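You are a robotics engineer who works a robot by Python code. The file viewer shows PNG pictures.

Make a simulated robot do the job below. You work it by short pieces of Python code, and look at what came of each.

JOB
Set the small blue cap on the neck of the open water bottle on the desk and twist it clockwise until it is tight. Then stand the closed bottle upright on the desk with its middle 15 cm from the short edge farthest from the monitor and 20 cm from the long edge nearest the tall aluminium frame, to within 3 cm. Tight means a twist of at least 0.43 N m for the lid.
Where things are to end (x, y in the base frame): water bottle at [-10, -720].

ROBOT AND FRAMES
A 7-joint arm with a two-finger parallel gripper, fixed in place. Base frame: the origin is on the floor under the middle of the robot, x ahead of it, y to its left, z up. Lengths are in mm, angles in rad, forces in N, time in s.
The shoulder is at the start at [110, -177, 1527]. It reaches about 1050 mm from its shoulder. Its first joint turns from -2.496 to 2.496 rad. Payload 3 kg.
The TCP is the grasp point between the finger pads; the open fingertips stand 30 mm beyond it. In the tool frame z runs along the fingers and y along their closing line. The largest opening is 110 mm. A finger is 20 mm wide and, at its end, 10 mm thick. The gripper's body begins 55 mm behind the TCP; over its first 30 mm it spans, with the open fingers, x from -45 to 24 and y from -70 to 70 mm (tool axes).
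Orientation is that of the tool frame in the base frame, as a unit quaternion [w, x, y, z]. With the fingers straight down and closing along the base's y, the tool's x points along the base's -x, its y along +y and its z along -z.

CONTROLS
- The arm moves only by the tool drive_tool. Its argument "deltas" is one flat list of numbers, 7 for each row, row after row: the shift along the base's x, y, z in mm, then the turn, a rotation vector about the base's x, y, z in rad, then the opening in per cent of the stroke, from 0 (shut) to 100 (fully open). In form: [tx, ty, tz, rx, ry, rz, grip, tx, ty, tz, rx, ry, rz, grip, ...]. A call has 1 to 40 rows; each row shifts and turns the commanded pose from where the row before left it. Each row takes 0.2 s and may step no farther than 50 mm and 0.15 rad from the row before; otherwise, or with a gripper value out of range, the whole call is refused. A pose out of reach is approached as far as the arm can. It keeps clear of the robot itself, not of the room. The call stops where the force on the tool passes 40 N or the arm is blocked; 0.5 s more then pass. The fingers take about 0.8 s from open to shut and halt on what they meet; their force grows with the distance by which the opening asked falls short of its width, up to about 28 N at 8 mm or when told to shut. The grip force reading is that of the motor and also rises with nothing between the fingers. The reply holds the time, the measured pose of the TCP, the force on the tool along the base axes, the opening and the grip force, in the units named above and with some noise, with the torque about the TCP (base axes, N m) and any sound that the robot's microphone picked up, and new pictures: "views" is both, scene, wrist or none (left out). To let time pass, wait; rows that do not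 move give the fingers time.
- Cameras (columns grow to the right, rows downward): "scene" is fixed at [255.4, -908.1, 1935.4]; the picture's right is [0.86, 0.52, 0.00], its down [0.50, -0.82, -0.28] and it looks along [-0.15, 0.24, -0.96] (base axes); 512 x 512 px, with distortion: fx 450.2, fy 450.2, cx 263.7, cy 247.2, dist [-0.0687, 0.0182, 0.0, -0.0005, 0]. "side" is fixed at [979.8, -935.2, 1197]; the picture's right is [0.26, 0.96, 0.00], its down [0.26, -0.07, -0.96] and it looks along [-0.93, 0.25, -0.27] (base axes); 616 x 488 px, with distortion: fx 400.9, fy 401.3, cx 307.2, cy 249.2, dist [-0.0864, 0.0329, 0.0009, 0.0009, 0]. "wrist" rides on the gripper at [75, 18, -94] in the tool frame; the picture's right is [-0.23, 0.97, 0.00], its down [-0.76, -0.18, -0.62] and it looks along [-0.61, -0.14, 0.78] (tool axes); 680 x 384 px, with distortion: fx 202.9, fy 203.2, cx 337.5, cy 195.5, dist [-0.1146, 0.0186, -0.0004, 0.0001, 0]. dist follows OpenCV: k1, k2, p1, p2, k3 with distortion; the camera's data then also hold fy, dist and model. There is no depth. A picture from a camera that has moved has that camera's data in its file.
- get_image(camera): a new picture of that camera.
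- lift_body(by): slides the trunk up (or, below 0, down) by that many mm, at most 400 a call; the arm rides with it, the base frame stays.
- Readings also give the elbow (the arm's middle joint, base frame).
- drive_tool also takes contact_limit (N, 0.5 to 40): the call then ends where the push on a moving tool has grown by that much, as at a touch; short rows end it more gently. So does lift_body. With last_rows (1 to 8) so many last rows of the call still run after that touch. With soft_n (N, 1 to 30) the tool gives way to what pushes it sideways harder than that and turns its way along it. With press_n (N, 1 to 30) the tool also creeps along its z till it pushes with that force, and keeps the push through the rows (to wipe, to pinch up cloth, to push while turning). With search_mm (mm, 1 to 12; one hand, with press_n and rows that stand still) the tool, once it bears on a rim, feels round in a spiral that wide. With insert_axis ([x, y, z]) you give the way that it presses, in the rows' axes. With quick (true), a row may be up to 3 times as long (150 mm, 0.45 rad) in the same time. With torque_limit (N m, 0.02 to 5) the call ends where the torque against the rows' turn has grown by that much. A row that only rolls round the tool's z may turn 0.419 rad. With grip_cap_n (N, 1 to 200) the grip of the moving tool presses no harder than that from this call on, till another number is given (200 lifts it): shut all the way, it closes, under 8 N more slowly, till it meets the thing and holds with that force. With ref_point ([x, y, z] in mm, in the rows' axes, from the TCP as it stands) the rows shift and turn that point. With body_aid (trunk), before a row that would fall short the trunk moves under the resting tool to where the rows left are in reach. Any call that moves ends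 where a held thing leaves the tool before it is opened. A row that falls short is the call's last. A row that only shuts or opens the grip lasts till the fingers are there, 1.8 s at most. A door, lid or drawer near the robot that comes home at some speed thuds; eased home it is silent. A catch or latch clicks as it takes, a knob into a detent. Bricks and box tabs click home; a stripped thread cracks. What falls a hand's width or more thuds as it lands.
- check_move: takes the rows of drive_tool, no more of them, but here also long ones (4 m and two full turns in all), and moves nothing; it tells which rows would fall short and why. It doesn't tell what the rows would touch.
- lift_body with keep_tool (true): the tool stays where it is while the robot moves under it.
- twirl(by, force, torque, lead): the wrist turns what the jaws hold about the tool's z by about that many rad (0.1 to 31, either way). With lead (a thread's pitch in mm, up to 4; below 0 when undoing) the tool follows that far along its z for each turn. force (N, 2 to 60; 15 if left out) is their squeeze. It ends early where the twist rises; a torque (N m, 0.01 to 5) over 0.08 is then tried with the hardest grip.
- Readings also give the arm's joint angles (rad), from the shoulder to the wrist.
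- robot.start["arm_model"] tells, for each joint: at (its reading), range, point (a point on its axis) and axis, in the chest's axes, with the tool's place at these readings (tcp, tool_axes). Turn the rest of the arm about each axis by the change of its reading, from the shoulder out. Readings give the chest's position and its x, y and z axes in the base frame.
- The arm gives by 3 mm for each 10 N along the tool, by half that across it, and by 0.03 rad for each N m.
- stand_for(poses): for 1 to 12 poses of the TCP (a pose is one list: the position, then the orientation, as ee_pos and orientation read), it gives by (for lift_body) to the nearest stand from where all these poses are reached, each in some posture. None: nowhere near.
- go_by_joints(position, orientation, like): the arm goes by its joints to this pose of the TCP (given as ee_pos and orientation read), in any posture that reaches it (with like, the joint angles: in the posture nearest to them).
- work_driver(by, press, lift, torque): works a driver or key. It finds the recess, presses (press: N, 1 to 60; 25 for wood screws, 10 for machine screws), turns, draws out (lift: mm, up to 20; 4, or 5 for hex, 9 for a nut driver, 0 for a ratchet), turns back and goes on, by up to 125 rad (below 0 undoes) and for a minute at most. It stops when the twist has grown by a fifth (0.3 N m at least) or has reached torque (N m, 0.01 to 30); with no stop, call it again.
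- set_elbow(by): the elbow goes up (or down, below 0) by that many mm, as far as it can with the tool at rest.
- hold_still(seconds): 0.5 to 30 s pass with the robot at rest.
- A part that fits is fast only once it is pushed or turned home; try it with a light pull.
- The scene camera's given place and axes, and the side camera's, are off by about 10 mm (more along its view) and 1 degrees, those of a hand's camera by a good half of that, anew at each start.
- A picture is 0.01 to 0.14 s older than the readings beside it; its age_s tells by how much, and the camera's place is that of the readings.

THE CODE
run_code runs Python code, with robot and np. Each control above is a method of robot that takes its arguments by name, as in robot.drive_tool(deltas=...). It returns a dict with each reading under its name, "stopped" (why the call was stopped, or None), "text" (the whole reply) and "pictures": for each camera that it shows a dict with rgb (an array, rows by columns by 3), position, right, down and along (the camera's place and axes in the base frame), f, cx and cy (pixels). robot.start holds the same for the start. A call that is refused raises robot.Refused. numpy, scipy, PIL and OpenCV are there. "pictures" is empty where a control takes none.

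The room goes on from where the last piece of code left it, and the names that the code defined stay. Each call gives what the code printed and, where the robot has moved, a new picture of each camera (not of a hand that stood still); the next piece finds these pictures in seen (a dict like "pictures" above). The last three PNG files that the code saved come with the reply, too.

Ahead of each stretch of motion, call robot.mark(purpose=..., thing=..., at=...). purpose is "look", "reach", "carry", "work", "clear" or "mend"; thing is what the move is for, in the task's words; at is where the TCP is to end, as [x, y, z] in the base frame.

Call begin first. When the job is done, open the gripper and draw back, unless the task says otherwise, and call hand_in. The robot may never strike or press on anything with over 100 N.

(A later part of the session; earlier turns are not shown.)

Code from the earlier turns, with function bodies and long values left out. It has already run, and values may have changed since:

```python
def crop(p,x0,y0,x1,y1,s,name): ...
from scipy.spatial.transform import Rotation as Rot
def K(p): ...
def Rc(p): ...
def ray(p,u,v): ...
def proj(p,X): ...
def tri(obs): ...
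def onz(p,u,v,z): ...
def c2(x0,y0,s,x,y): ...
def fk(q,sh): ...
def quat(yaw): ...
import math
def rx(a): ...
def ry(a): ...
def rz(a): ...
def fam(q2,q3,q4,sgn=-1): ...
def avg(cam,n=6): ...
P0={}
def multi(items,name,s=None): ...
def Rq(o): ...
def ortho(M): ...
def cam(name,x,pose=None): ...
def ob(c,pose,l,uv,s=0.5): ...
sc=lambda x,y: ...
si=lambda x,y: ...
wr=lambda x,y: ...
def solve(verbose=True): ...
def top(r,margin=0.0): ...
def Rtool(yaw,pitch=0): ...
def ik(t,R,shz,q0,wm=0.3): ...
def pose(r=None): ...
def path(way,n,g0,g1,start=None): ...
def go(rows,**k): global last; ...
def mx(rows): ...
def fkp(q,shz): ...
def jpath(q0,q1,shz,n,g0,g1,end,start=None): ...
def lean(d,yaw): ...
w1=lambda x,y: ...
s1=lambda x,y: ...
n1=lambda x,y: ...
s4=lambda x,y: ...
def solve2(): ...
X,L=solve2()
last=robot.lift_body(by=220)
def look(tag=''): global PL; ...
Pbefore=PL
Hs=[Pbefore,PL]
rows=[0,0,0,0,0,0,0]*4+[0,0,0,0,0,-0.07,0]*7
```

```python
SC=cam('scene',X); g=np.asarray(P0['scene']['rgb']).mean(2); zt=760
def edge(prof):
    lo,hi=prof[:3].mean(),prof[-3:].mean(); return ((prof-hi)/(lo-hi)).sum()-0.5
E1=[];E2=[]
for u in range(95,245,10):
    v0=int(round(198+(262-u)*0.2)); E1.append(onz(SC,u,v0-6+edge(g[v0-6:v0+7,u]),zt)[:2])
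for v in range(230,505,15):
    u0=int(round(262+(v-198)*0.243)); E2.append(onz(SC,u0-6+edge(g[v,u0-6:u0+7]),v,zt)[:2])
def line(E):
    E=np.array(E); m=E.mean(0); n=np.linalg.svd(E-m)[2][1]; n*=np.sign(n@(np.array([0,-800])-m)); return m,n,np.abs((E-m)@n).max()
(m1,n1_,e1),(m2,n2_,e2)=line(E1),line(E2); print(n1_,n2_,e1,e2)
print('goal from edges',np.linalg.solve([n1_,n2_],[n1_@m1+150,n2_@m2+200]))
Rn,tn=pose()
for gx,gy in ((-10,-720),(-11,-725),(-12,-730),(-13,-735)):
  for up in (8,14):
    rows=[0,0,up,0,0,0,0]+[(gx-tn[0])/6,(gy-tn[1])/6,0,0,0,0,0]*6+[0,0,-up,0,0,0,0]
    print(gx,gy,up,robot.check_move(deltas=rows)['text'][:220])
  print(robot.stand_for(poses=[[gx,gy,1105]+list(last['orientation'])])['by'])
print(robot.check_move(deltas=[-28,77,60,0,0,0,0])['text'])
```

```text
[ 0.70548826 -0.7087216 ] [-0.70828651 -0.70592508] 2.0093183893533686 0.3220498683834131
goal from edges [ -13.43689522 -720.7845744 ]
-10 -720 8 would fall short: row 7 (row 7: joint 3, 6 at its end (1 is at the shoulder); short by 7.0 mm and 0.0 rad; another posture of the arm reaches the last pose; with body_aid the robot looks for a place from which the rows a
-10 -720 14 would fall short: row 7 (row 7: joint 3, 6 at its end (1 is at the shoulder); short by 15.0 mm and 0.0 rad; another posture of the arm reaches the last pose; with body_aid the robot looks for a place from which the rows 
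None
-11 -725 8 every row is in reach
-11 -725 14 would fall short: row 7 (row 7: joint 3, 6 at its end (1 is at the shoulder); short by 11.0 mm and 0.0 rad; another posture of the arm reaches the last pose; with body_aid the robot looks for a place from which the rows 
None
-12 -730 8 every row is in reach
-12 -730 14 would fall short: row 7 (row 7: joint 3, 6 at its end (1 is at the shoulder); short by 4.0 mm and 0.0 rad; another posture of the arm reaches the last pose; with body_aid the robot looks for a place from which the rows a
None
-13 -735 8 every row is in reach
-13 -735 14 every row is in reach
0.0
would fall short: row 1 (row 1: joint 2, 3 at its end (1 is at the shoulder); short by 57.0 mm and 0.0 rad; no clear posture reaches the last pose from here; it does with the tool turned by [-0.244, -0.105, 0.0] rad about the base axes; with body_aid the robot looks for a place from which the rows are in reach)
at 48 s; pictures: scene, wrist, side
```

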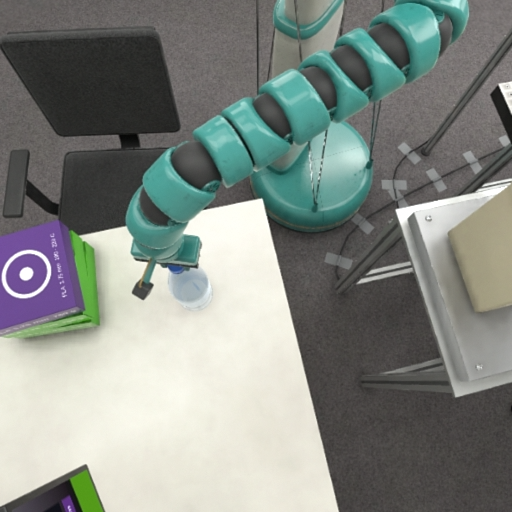

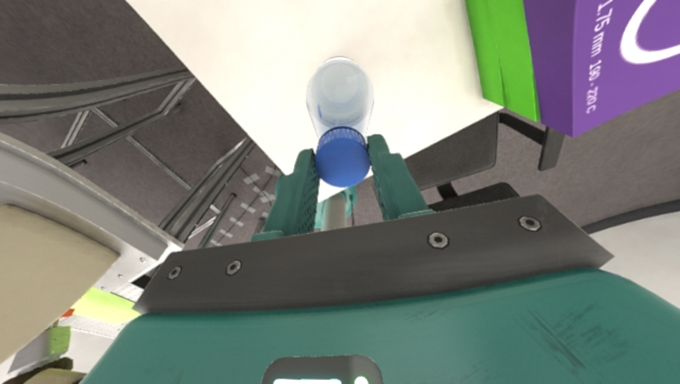

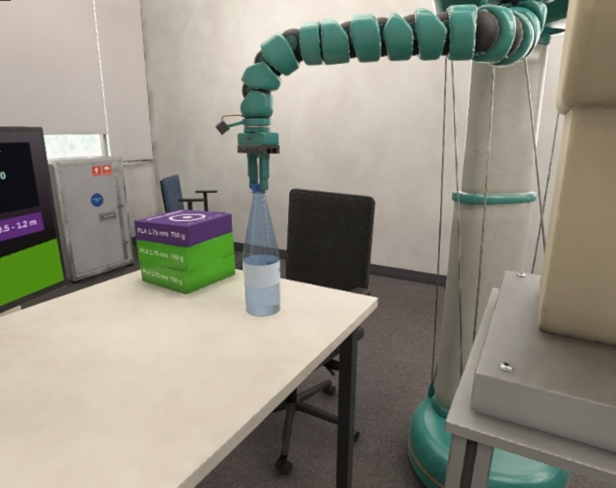

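```python
robot.mark(purpose='carry',thing='closed water bottle',at=[-11,-726,1105])
go([0,0,5,0,0,0,0, 0,0,8,0,0,0,0, 0,0,8,0,0,0,0, -1,3,5,0,0,0,0],views='none')
look()
Rn,tn=pose(); yw=math.atan2(-Rn[1,0],-Rn[0,0]); RV=Rtool(yw); print(np.degrees(yw),Rn[:,2])
for gx,gy in ((-11,-722),(-11,-726),(-12,-730),(-12,-733),(-13,-736)):
    rows=path([(0.6,[tn[0]+.6*(gx-tn[0]),tn[1]+.6*(gy-tn[1]),1114],RV),(1,[gx,gy,1109],RV)],12,0,0)
    print(gx,gy,robot.check_move(deltas=rows+[0,0,-5,0,0,0,0])['text'][:160])
```

```text
clock: 49.6
ee_pos: [17.6, -792.7, 1112.8]
orientation: [0.0, 0.84, -0.542, -0.004]
contact_force: [0.4, 0.6, -6.8]
moment: [0.01, -0.04, 0.05]
width: 33.2
finger_force: 27.9
joint angles: [0.869, 0.525, 0.569, -0.009, -0.009, -0.511, 2.283]
elbow: [107.4, -595.9, 1405.5]
joints allow a turn about the tool's z of: [0.698, -5.411]
trunk travel left (down, up): [-889.0, 1.0]
chest position: [0.0, -6.4, 1497.2]
chest axes: [[1.0, 0.0, -0.0003], [0.0, 1.0, 0.004], [0.0003, -0.004, 1.0]]
114.33586631615489 [-0.00672417  0.00433869 -0.99996798]
-11 -722 would fall short: row 8, 9, 10, 12 (row 8: joint 3, 6 at its end (1 is at the shoulder); short by 5.0 mm and 0.0 rad; no clear posture reaches the last pose fro
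-11 -726 would fall short: row 9, 10, 12 (row 9: joint 3, 6 at its end (1 is at the shoulder); short by 8.0 mm and 0.0 rad; no clear posture reaches the last pose from h
-12 -730 would fall short: row 9, 10, 12 (row 9: joint 3, 6 at its end (1 is at the shoulder); short by 4.0 mm and 0.0 rad; no clear posture reaches the last pose from h
-12 -733 would fall short: row 10 (row 10: joint 3, 6 at its end (1 is at the shoulder); short by 5.0 mm and 0.0 rad; no clear posture reaches the last pose from here; i
-13 -736 would fall short: row 11 (row 11: joint 3, 6 at its end (1 is at the shoulder); short by 4.0 mm and 0.0 rad; another posture of the arm reaches the last pose; w
at 50 s; pictures: scene, wrist, side, a.png, b.png
```

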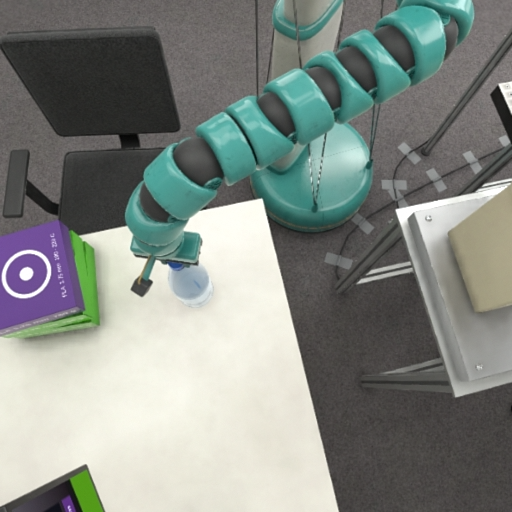

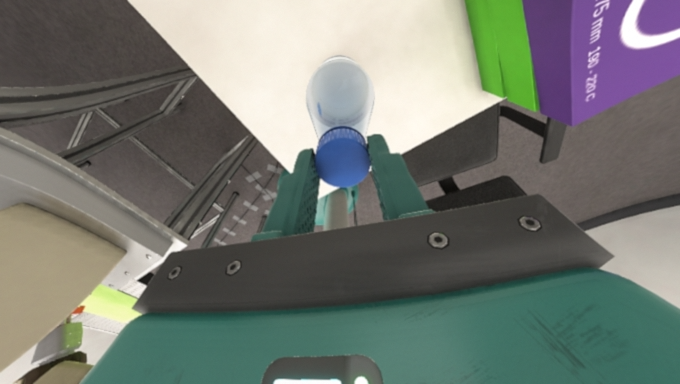

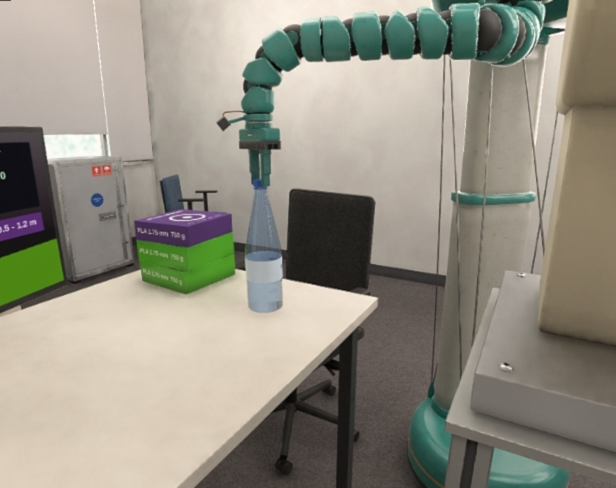

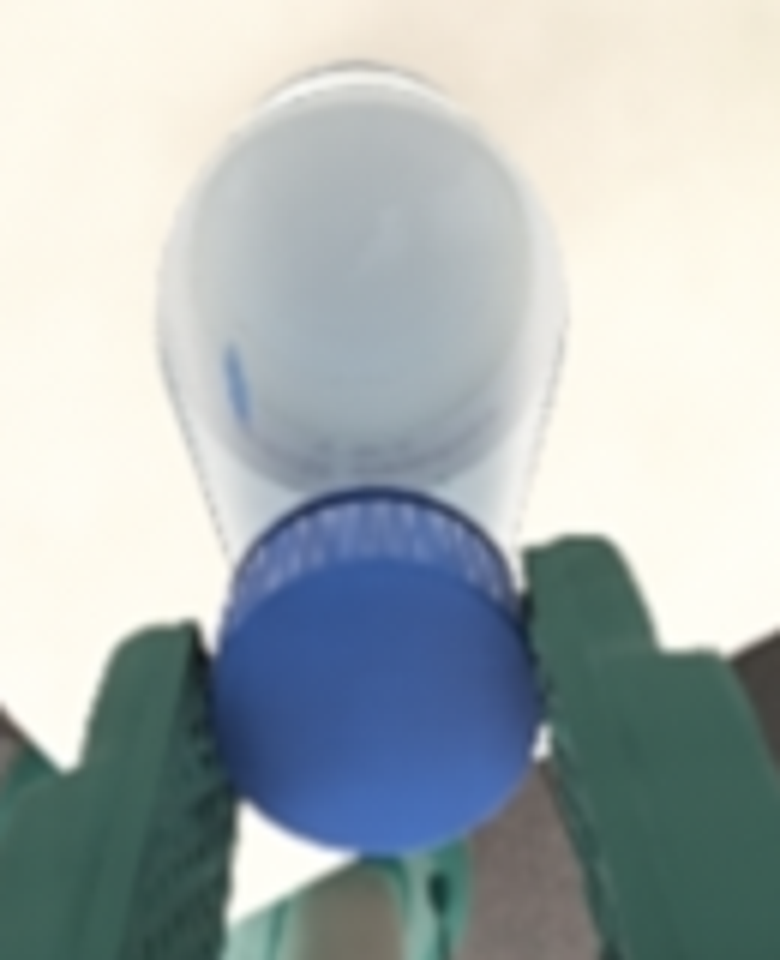

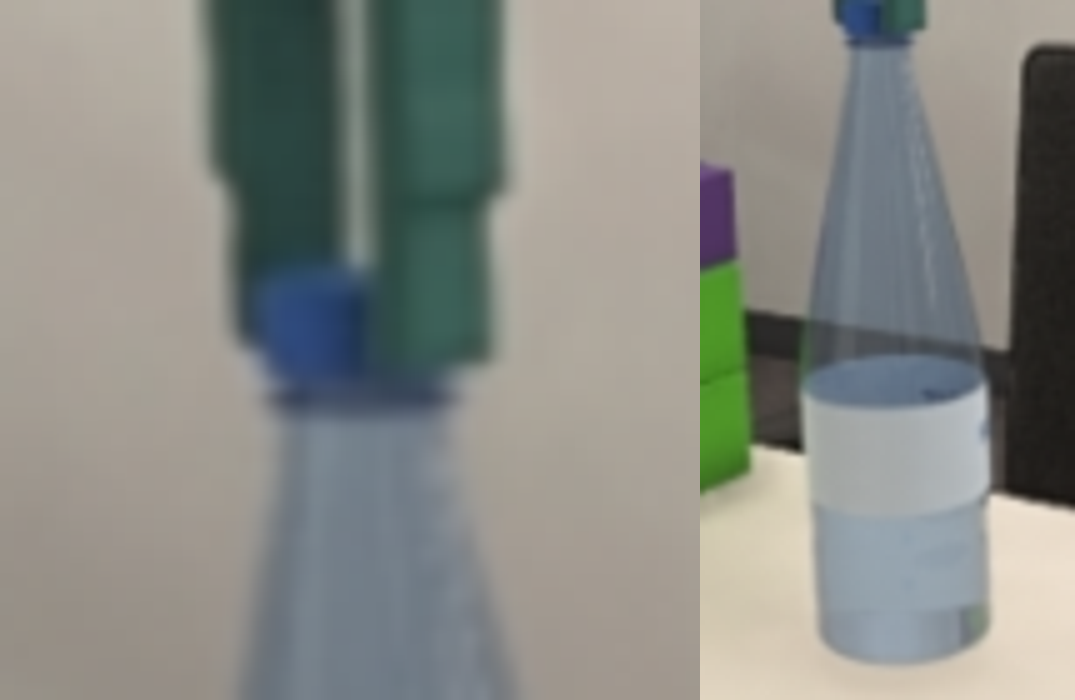

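```python
opts={}
for gx,gy in ((-10,-720),(-11,-724),(-11,-728),(-12,-732)):
  for lm,le in ((0,0),(0.02,0),(0.03,0.01),(0.03,0.02)):
    dirn=np.array([-.35,-.94])
    rows=path([(0.6,[tn[0]+.6*(gx-tn[0]),tn[1]+.6*(gy-tn[1]),1112],lean([*(dirn*lm),-1],yw)),(1,[gx,gy,1108],lean([*(dirn*le),-1],yw))],12,0,0)
    opts[gy,lm,le]=rows
    print(gx,gy,lm,le,robot.check_move(deltas=rows+[0,0,-5,.94*le,-.35*le,0,0])['text'][:125])
```

```text
code12:4: RuntimeWarning: invalid value encountered in divide
  return Rot.from_rotvec(a/n*math.asin(n)).as_matrix()@Rtool(yaw)
numpy/linalg/_linalg.py:2431: RuntimeWarning: invalid value encountered in det
  r = _umath_linalg.det(a, signature=signature)
Traceback (most recent call last):
  File "code32", line 6, in <module>
    rows=path([(0.6,[tn[0]+.6*(gx-tn[0]),tn[1]+.6*(gy-tn[1]),1112],lean([*(dirn*lm),-1],yw)),(1,[gx,gy,1108],lean([*(dirn*le),-1],yw))],12,0,0)
  File "code10", line 10, in path
    pp=np.array([ts]+[w[1] for w in way],float); rv=np.array([np.zeros(3)]+[Rot.from_matrix(w[2]@Rs.T).as_rotvec() for w in way])
                                                                            ~~~~~~~~~~~~~~~^^^^^^^^^^^
numpy.linalg.LinAlgError: SVD did not converge
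at 50 s; pictures: none, as the robot has not moved
```

```python
def lean(d,yaw):
    d=np.array(d,float); d/=np.linalg.norm(d); a=np.cross([0,0,-1.],d); n=np.linalg.norm(a)
    return Rtool(yaw) if n<1e-9 else Rot.from_rotvec(a/n*math.asin(n)).as_matrix()@Rtool(yaw)
opts={}
for gx,gy in ((-10,-720),(-11,-724),(-11,-728),(-12,-732)):
  for lm,le in ((0,0),(0.02,0),(0.03,0.01),(0.03,0.02)):
    dirn=np.array([-.35,-.94])
    rows=path([(0.6,[tn[0]+.6*(gx-tn[0]),tn[1]+.6*(gy-tn[1]),1112],lean([*(dirn*lm),-1],yw)),(1,[gx,gy,1108],lean([*(dirn*le),-1],yw))],12,0,0)
    opts[gy,lm,le]=rows
    print(gx,gy,lm,le,robot.check_move(deltas=rows+[0,0,-5,.94*le,-.35*le,0,0])['text'][:125])
```

```text
-10 -720 0 0 would fall short: row 8, 9, 10, 12 (row 8: joint 3, 6 at its end (1 is at the shoulder); short by 5.0 mm and 0.0 rad; no clea
-10 -720 0.02 0 would fall short: row 9, 10, 12 (row 9: joint 3, 6 at its end (1 is at the shoulder); short by 9.0 mm and 0.0 rad; no clear p
-10 -720 0.03 0.01 would fall short: row 9, 10, 12 (row 9: joint 3, 6 at its end (1 is at the shoulder); short by 8.0 mm and 0.0 rad; no clear p
-10 -720 0.03 0.02 would fall short: row 9, 11 (row 9: joint 3, 6 at its end (1 is at the shoulder); short by 7.0 mm and 0.0 rad; no clear postu
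-11 -724 0 0 would fall short: row 9, 10, 12 (row 9: joint 3, 6 at its end (1 is at the shoulder); short by 8.0 mm and 0.0 rad; no clear p
-11 -724 0.02 0 would fall short: row 9, 10, 12 (row 9: joint 3, 6 at its end (1 is at the shoulder); short by 5.0 mm and 0.0 rad; no clear p
-11 -724 0.03 0.01 would fall short: row 10, 12 (row 10: joint 3, 6 at its end (1 is at the shoulder); short by 7.0 mm and 0.017 rad; no clear p
-11 -724 0.03 0.02 would fall short: row 10 (row 10: joint 3, 6 at its end (1 is at the shoulder); short by 7.0 mm and 0.0 rad; no clear posture
-11 -728 0 0 would fall short: row 9, 10, 12 (row 9: joint 3, 6 at its end (1 is at the shoulder); short by 4.0 mm and 0.0 rad; no clear p
-11 -728 0.02 0 would fall short: row 10, 12 (row 10: joint 3, 6 at its end (1 is at the shoulder); short by 6.0 mm and 0.0 rad; no clear pos
-11 -728 0.03 0.01 would fall short: row 10, 12 (row 10: joint 3, 6 at its end (1 is at the shoulder); short by 4.0 mm and 0.0 rad; no clear pos
-11 -728 0.03 0.02 would fall short: row 11 (row 11: joint 3, 6 at its end (1 is at the shoulder); short by 5.0 mm and 0.0 rad; no clear posture
-12 -732 0 0 would fall short: row 10, 12 (row 10: joint 3, 6 at its end (1 is at the shoulder); short by 4.0 mm and 0.0 rad; no clear pos
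-12 -732 0.02 0 would fall short: row 11 (row 11: joint 3, 6 at its end (1 is at the shoulder); short by 5.0 mm and 0.0 rad; no clear posture
-12 -732 0.03 0.01 would fall short: row 11 (row 11: joint 3, 6 at its end (1 is at the shoulder); short by 4.0 mm and 0.0 rad; no clear posture
-12 -732 0.03 0.02 would fall short: row 12 (row 12: joint 3, 6 at its end (1 is at the shoulder); short by 4.0 mm and 0.0 rad; no clear posture
at 50 s; pictures: scene, wrist, side
```

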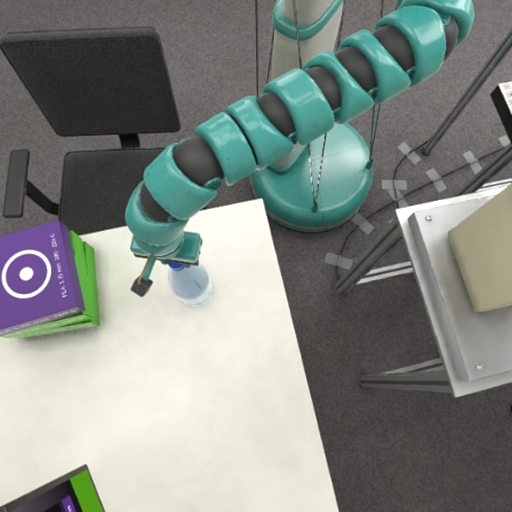

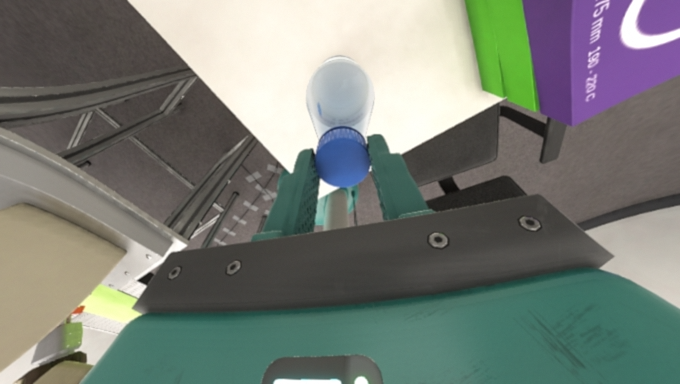

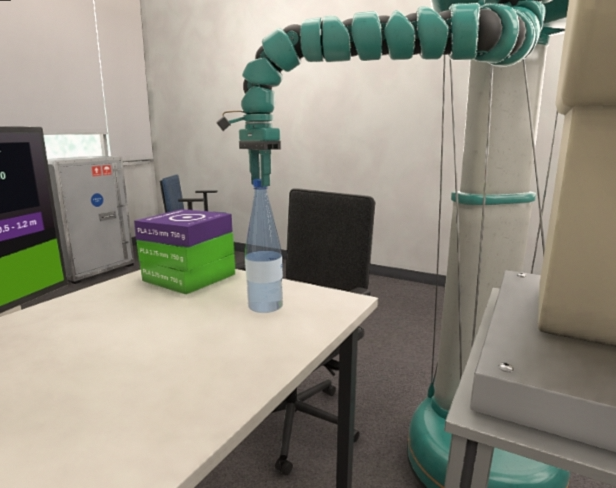

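```python
ok=None
for gy in (-732,-734,-735,-736,-737,-738,-739,-740):
    gx=-13.5
    rows=path([(0.6,[tn[0]+.6*(gx-tn[0]),tn[1]+.6*(gy-tn[1]),1112],lean([*(dirn*.012),-1],yw)),(1,[gx,gy,1107],RV)],13,0,0)
    c=robot.check_move(deltas=rows+[0,0,-5,0,0,0,0])['text']; print(gy,c[:130])
    if c.startswith('every'): ok=rows; break
if ok:
    robot.mark(purpose='carry',thing='closed water bottle',at=[gx,gy,1105])
    go(ok,views='none'); look()
```

```text
-732 would fall short: row 12 (row 12: joint 3, 6 at its end (1 is at the shoulder); short by 5.0 mm and 0.0 rad; another posture of th
-734 would fall short: row 12 (row 12: joint 3, 6 at its end (1 is at the shoulder); short by 4.0 mm and 0.0 rad; another posture of th
-735 would fall short: row 13 (row 13: joint 3, 6 at its end (1 is at the shoulder); short by 3.0 mm and 0.0 rad; another posture of th
-736 every row is in reach
clock: 53.7
ee_pos: [-15.4, -737.8, 1108.1]
orientation: [0.002, 0.84, -0.543, 0.004]
contact_force: [0.2, 0.8, -6.9]
moment: [0.02, 0.04, 0.02]
width: 33.2
finger_force: 27.8
joint angles: [1.03, 0.257, 0.648, 0.246, 0.908, -0.684, 2.615]
elbow: [9.1, -518.8, 1313.9]
joints allow a turn about the tool's z of: [0.0, 0.0]
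trunk travel left (down, up): [-889.0, 1.0]
chest position: [-0.2, -4.4, 1496.4]
chest axes: [[1.0, 0.0, 0.0002], [0.0, 1.0, 0.0038], [-0.0002, -0.0038, 1.0]]
at 54 s; pictures: scene, wrist, side, a.png, b.png
```

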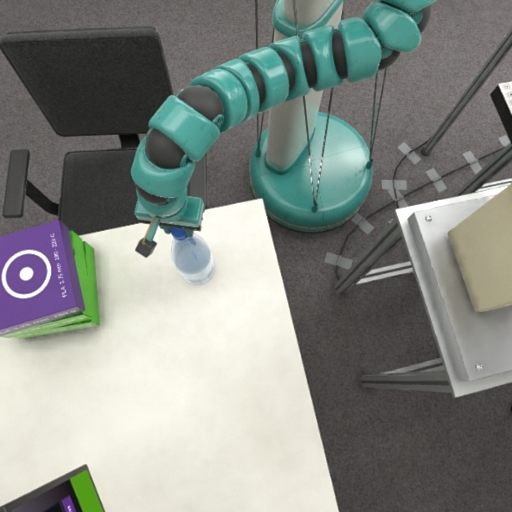

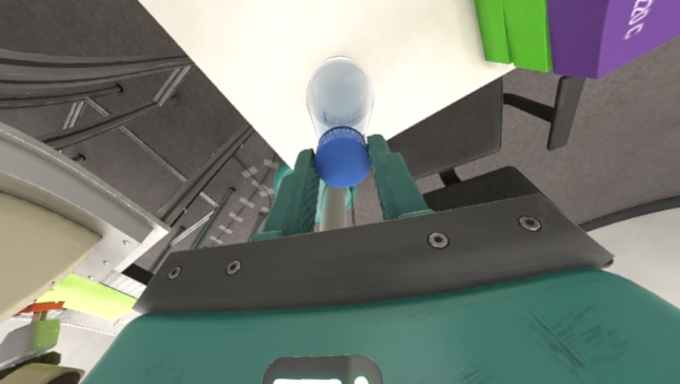

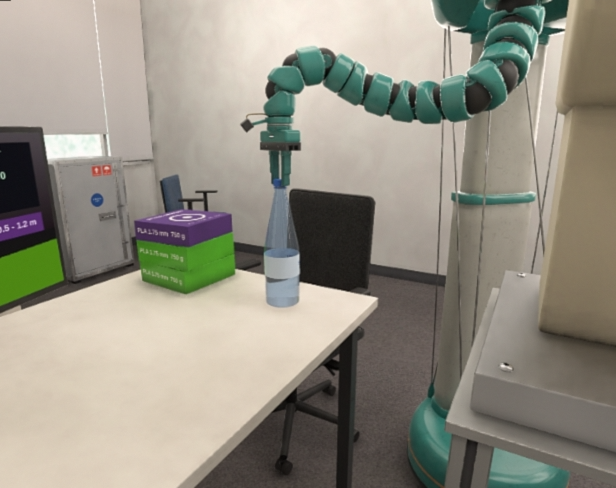

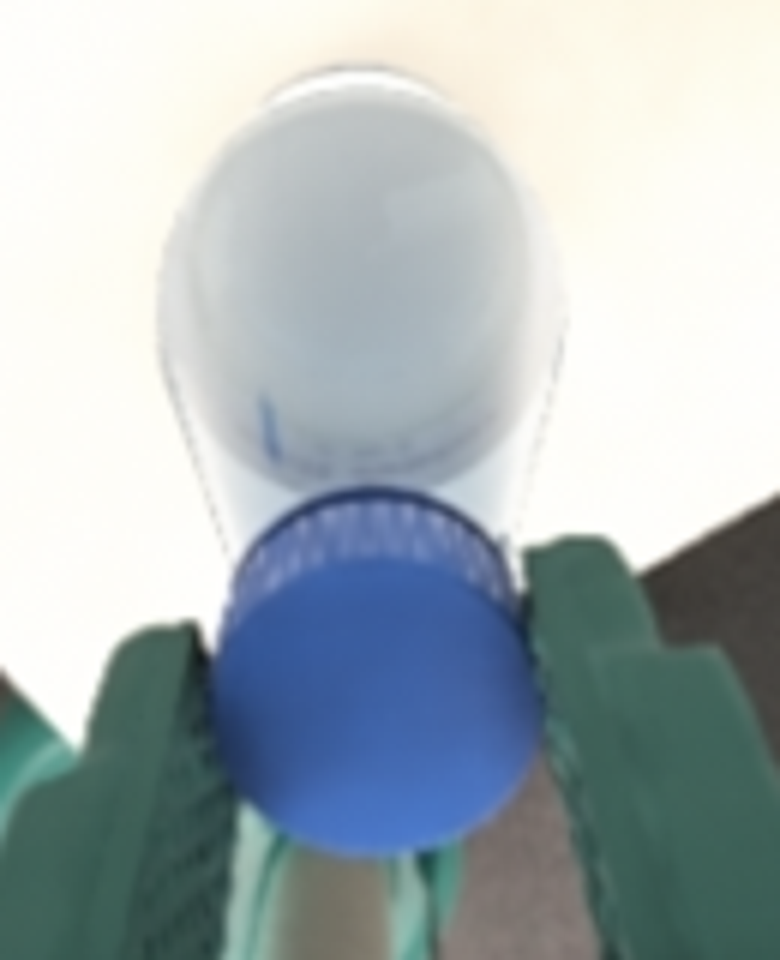

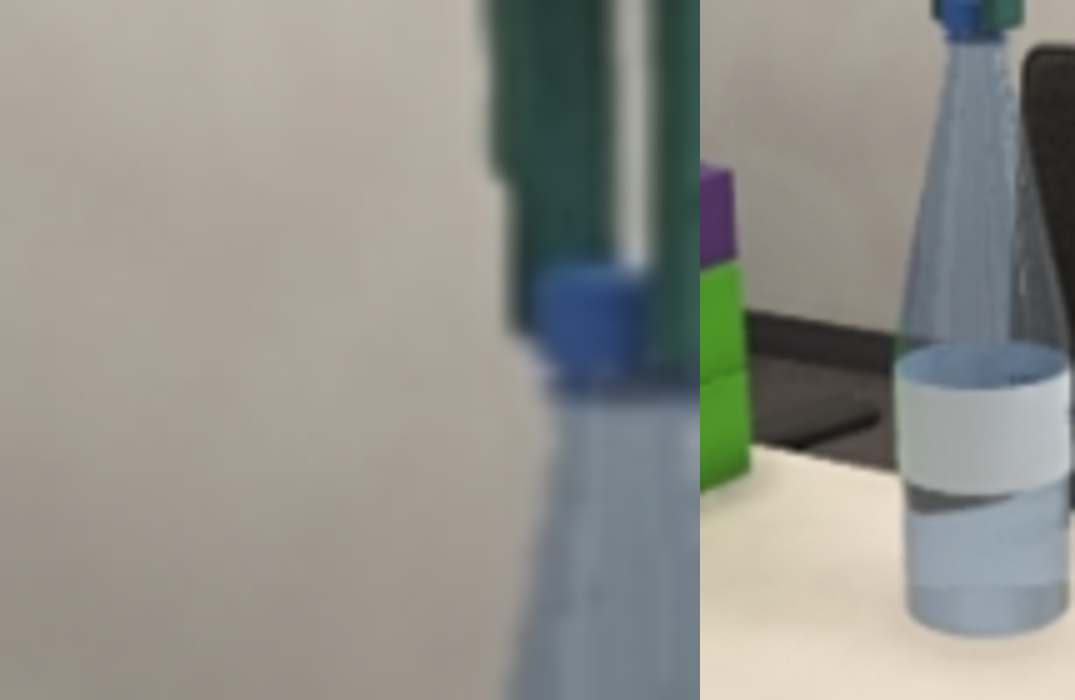

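```python
for dy in (3,1.5,0):
    rows=[2,dy*.4,-1.8,0,0,0,0, 2,dy*.6,-1.8,0,0,0,0, 0,0,-1.2,0,0,0,0, 0,0,-1.2,0,0,0,0]
    c=robot.check_move(deltas=rows)['text']; print(dy,c[:120])
    if c.startswith('every'): break
go(rows,contact_limit=9,views='none')
Rn,tn=pose()
back=path([(0.35,tn+[10,-28,18],lean([-.02,-.07,-1],yw)),(1,tn+[22,-85,115],lean([-.05,-.15,-1],yw))],9,70,100)
print(mx(back),robot.check_move(deltas=back)['text'])
```

```text
3 every row is in reach
clock: 55.1
ee_pos: [-10.4, -735.2, 1104.3]
orientation: [0.001, 0.84, -0.543, 0.004]
contact_force: [0.4, -0.1, -6.3]
moment: [0.01, 0.04, 0.0]
width: 33.2
finger_force: 28.0
joint angles: [1.047, 0.244, 0.648, 0.26, 0.951, -0.684, 2.655]
elbow: [3.0, -511.8, 1304.6]
joints allow a turn about the tool's z of: [0.349, -5.585]
trunk travel left (down, up): [-889.0, 1.0]
chest position: [-0.3, -4.3, 1496.4]
chest axes: [[1.0, 0.0, 0.0002], [0.0, 1.0, 0.0037], [-0.0002, -0.0037, 1.0]]
(np.float64(25.2), np.float64(0.025)) every row is in reach
at 55 s; pictures: scene, wrist, side
```

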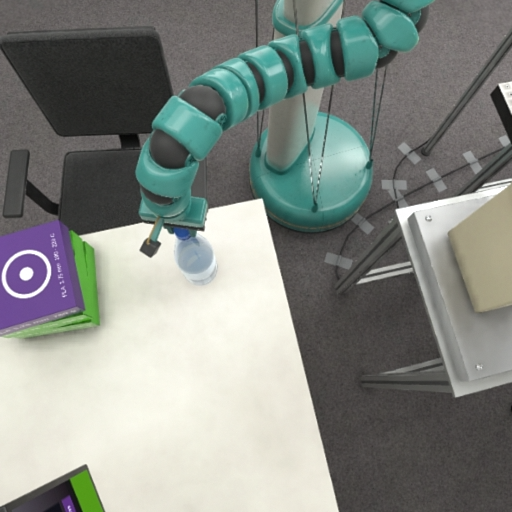

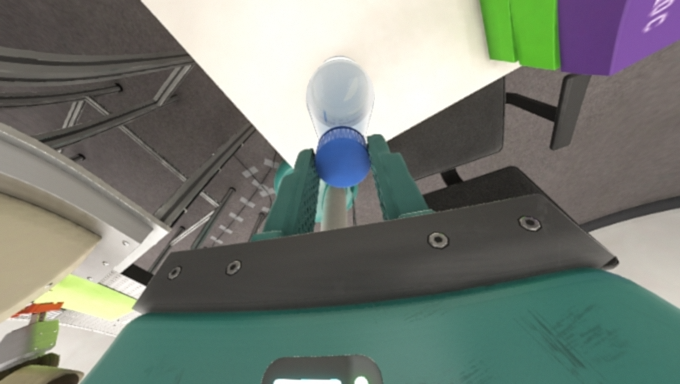

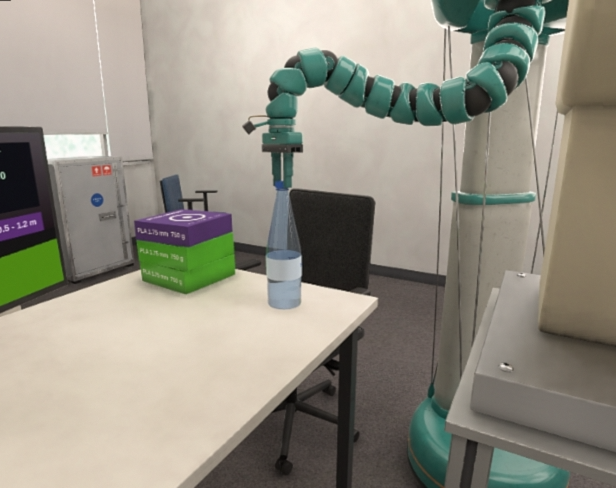

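```python
go([0,0,-1.4,0,0,0,0]*2,contact_limit=8,views='none')
if last['contact_force'][2]>-4.5:
    Rn,tn=pose()
    robot.mark(purpose='clear',thing='closed water bottle',at=[float(v) for v in tn+[22,-85,115]])
    back=[0,0,0,0,0,0,70]+path([(0.35,tn+[10,-28,18],lean([-.02,-.07,-1],yw)),(1,tn+[22,-85,115],lean([-.05,-.15,-1],yw))],9,70,100)
    back=[min(v,100.) for v in back]
    c=robot.check_move(deltas=back)['text']; print(c)
    if c.startswith('every'):
        go(back,views='none')
        PF={c:avg(c)[0] for c in ('side','wrist','scene')}
        multi([(PF['side'],260,168,300,208,16),(PF['side'],250,170,320,320,5)],'a.png')
        print(proj(cam('side',X),[[-10.4,-735,1086.5],[-10.4,-735,1066],[-10,-720,1086.5]]))
        print(proj(cam('wrist',X,pose()),[[-10.4,-735,1086.5]]),proj(cam('scene',X),[[-10.4,-735,1086.5],[-10.4,-735,760]]))
```

```text
clock: 56.4
ee_pos: [-9.4, -732.5, 1104.0]
orientation: [0.002, 0.84, -0.543, 0.003]
contact_force: [-0.9, 0.2, -5.5]
moment: [0.0, 0.03, -0.02]
width: 33.2
finger_force: 27.4
joint angles: [1.049, 0.243, 0.648, 0.262, 0.958, -0.686, 2.663]
elbow: [4.0, -513.3, 1305.3]
joints allow a turn about the tool's z of: [0.349, -5.585]
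trunk travel left (down, up): [-889.0, 1.0]
chest position: [-0.2, -4.1, 1496.4]
chest axes: [[1.0, 0.0, 0.0002], [0.0, 1.0, 0.0036], [-0.0002, -0.0036, 1.0]]
stopped in row 2: the force on the tool changed by as much as was asked; the commanded pose now lies on the row's line, as far along as the tool got
at 56 s; pictures: scene, wrist, side
```

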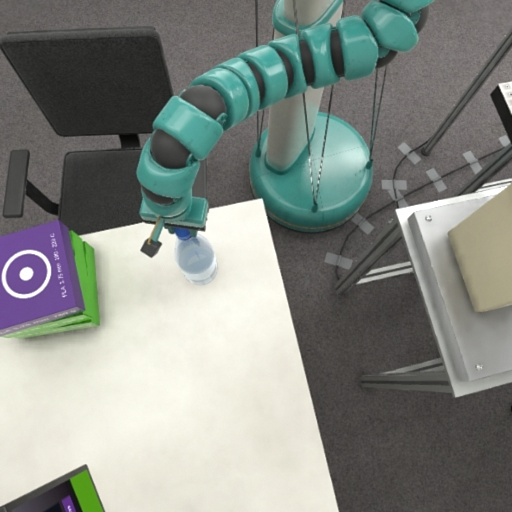

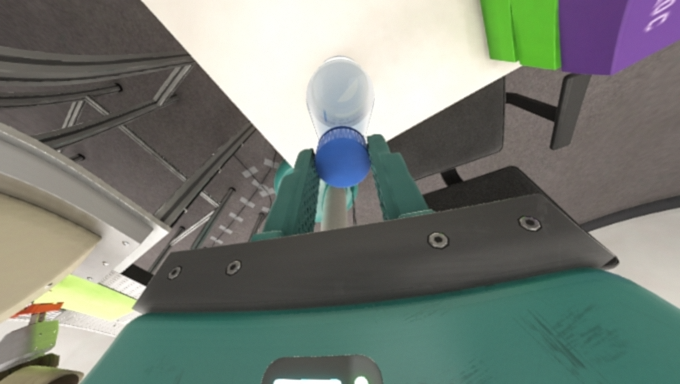

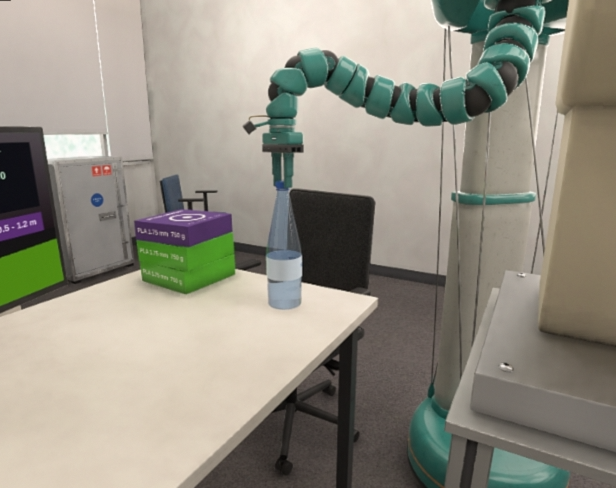

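```python
Rn,tn=pose()
back=[0,0,0,0,0,0,70]+path([(0.35,tn+[11,-30,16],lean([-.02,-.07,-1],yw)),(1,tn+[22,-88,115],lean([-.05,-.15,-1],yw))],9,70,100)
back=[min(v,100.) for v in back]
c=robot.check_move(deltas=back)['text']; print(c)
if c.startswith('every'):
    robot.mark(purpose='clear',thing='closed water bottle',at=[float(v) for v in tn+[22,-88,115]])
    go(back,views='none')
    PF={c:avg(c)[0] for c in ('side','wrist','scene')}
    multi([(PF['side'],260,168,300,208,16),(PF['side'],250,170,320,320,5)],'a.png')
    crop(PF['scene'],160,210,230,295,10,'b.png')
    print(proj(cam('side',X),[[-9.4,-733,1086.5],[-9.4,-733,1066],[-10,-720,1086.5]]))
    print(proj(cam('wrist',X,pose()),[[-9.4,-733,1086.5]]),proj(cam('scene',X),[[-9.4,-733,1086.5],[-9.4,-733,760]]))
```

```text
every row is in reach
clock: 59.3
ee_pos: [11.4, -822.4, 1218.0]
orientation: [0.073, 0.838, -0.54, 0.019]
contact_force: [-0.4, 0.7, -0.6]
moment: [0.01, -0.03, -0.03]
width: 108.4
finger_force: 0.0
joint angles: [0.99, 0.419, 0.539, 0.197, 0.335, -0.677, 2.438]
elbow: [79.9, -584.3, 1392.7]
joints allow a turn about the tool's z of: [0.698, -5.411]
trunk travel left (down, up): [-889.0, 1.0]
chest position: [0.3, -5.6, 1497.7]
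chest axes: [[1.0, -0.0001, -0.0002], [0.0001, 1.0, 0.0035], [0.0002, -0.0035, 1.0]]
[[282.81221204 181.38111527]
 [282.96289643 189.56963742]
 [287.8404384  181.17686045]]
[[335.74499631 197.01765495]] [[183.31464323 228.3133864 ]
 [200.26696363 267.7573333 ]]
at 59 s; pictures: scene, wrist, side, a.png, b.png
```

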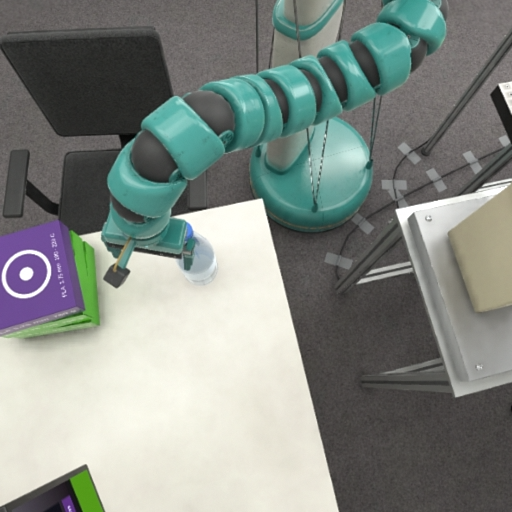

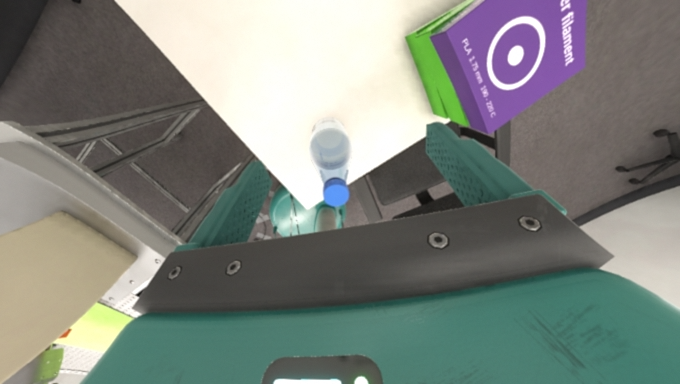

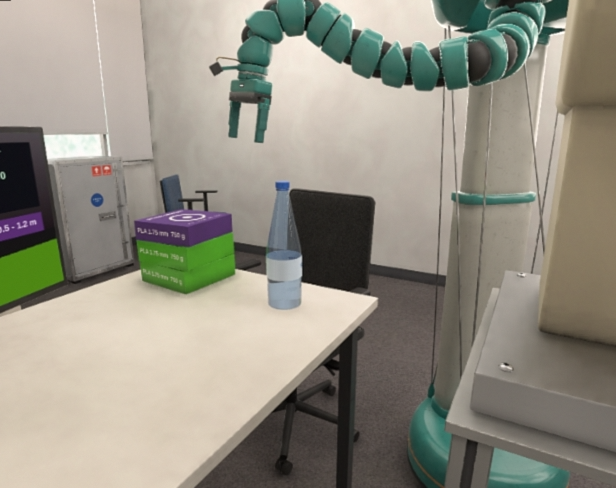

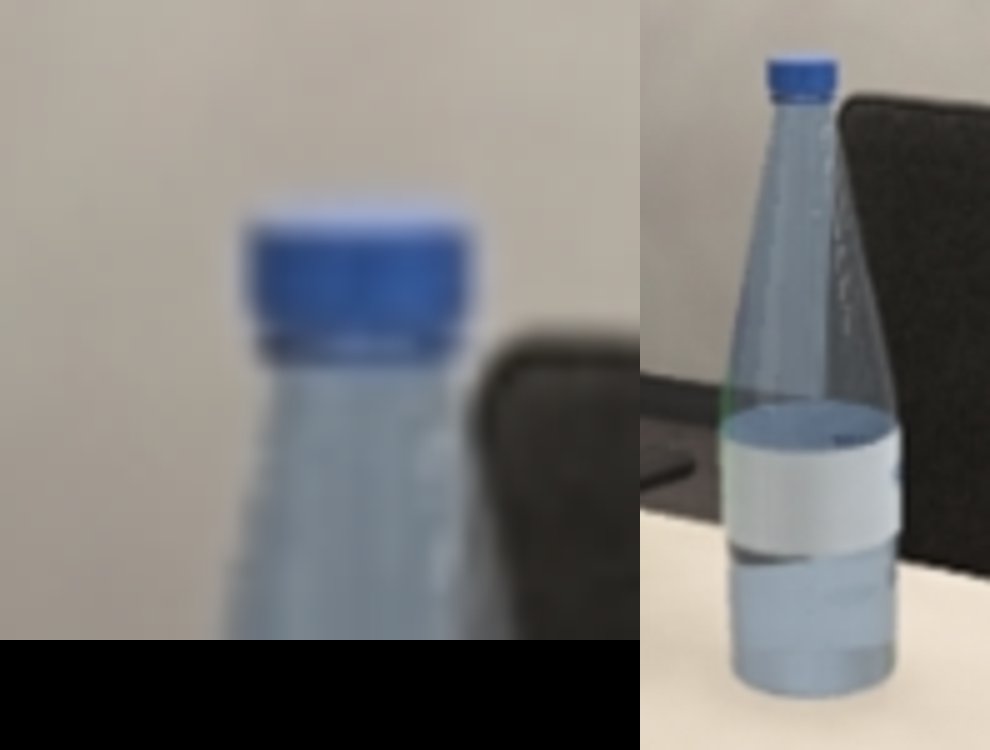

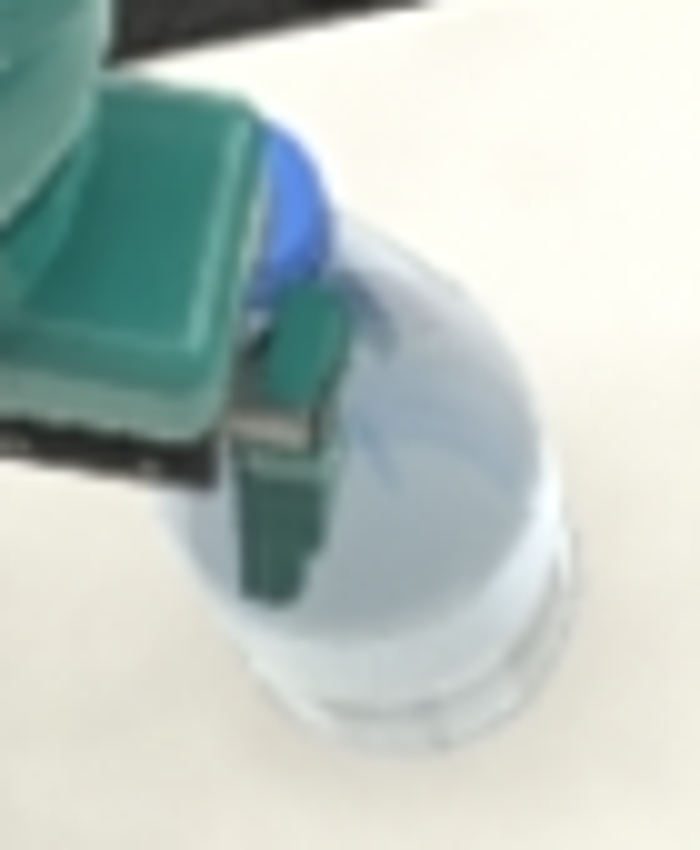

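Request:
hand_in()

```text
Handed in.
```

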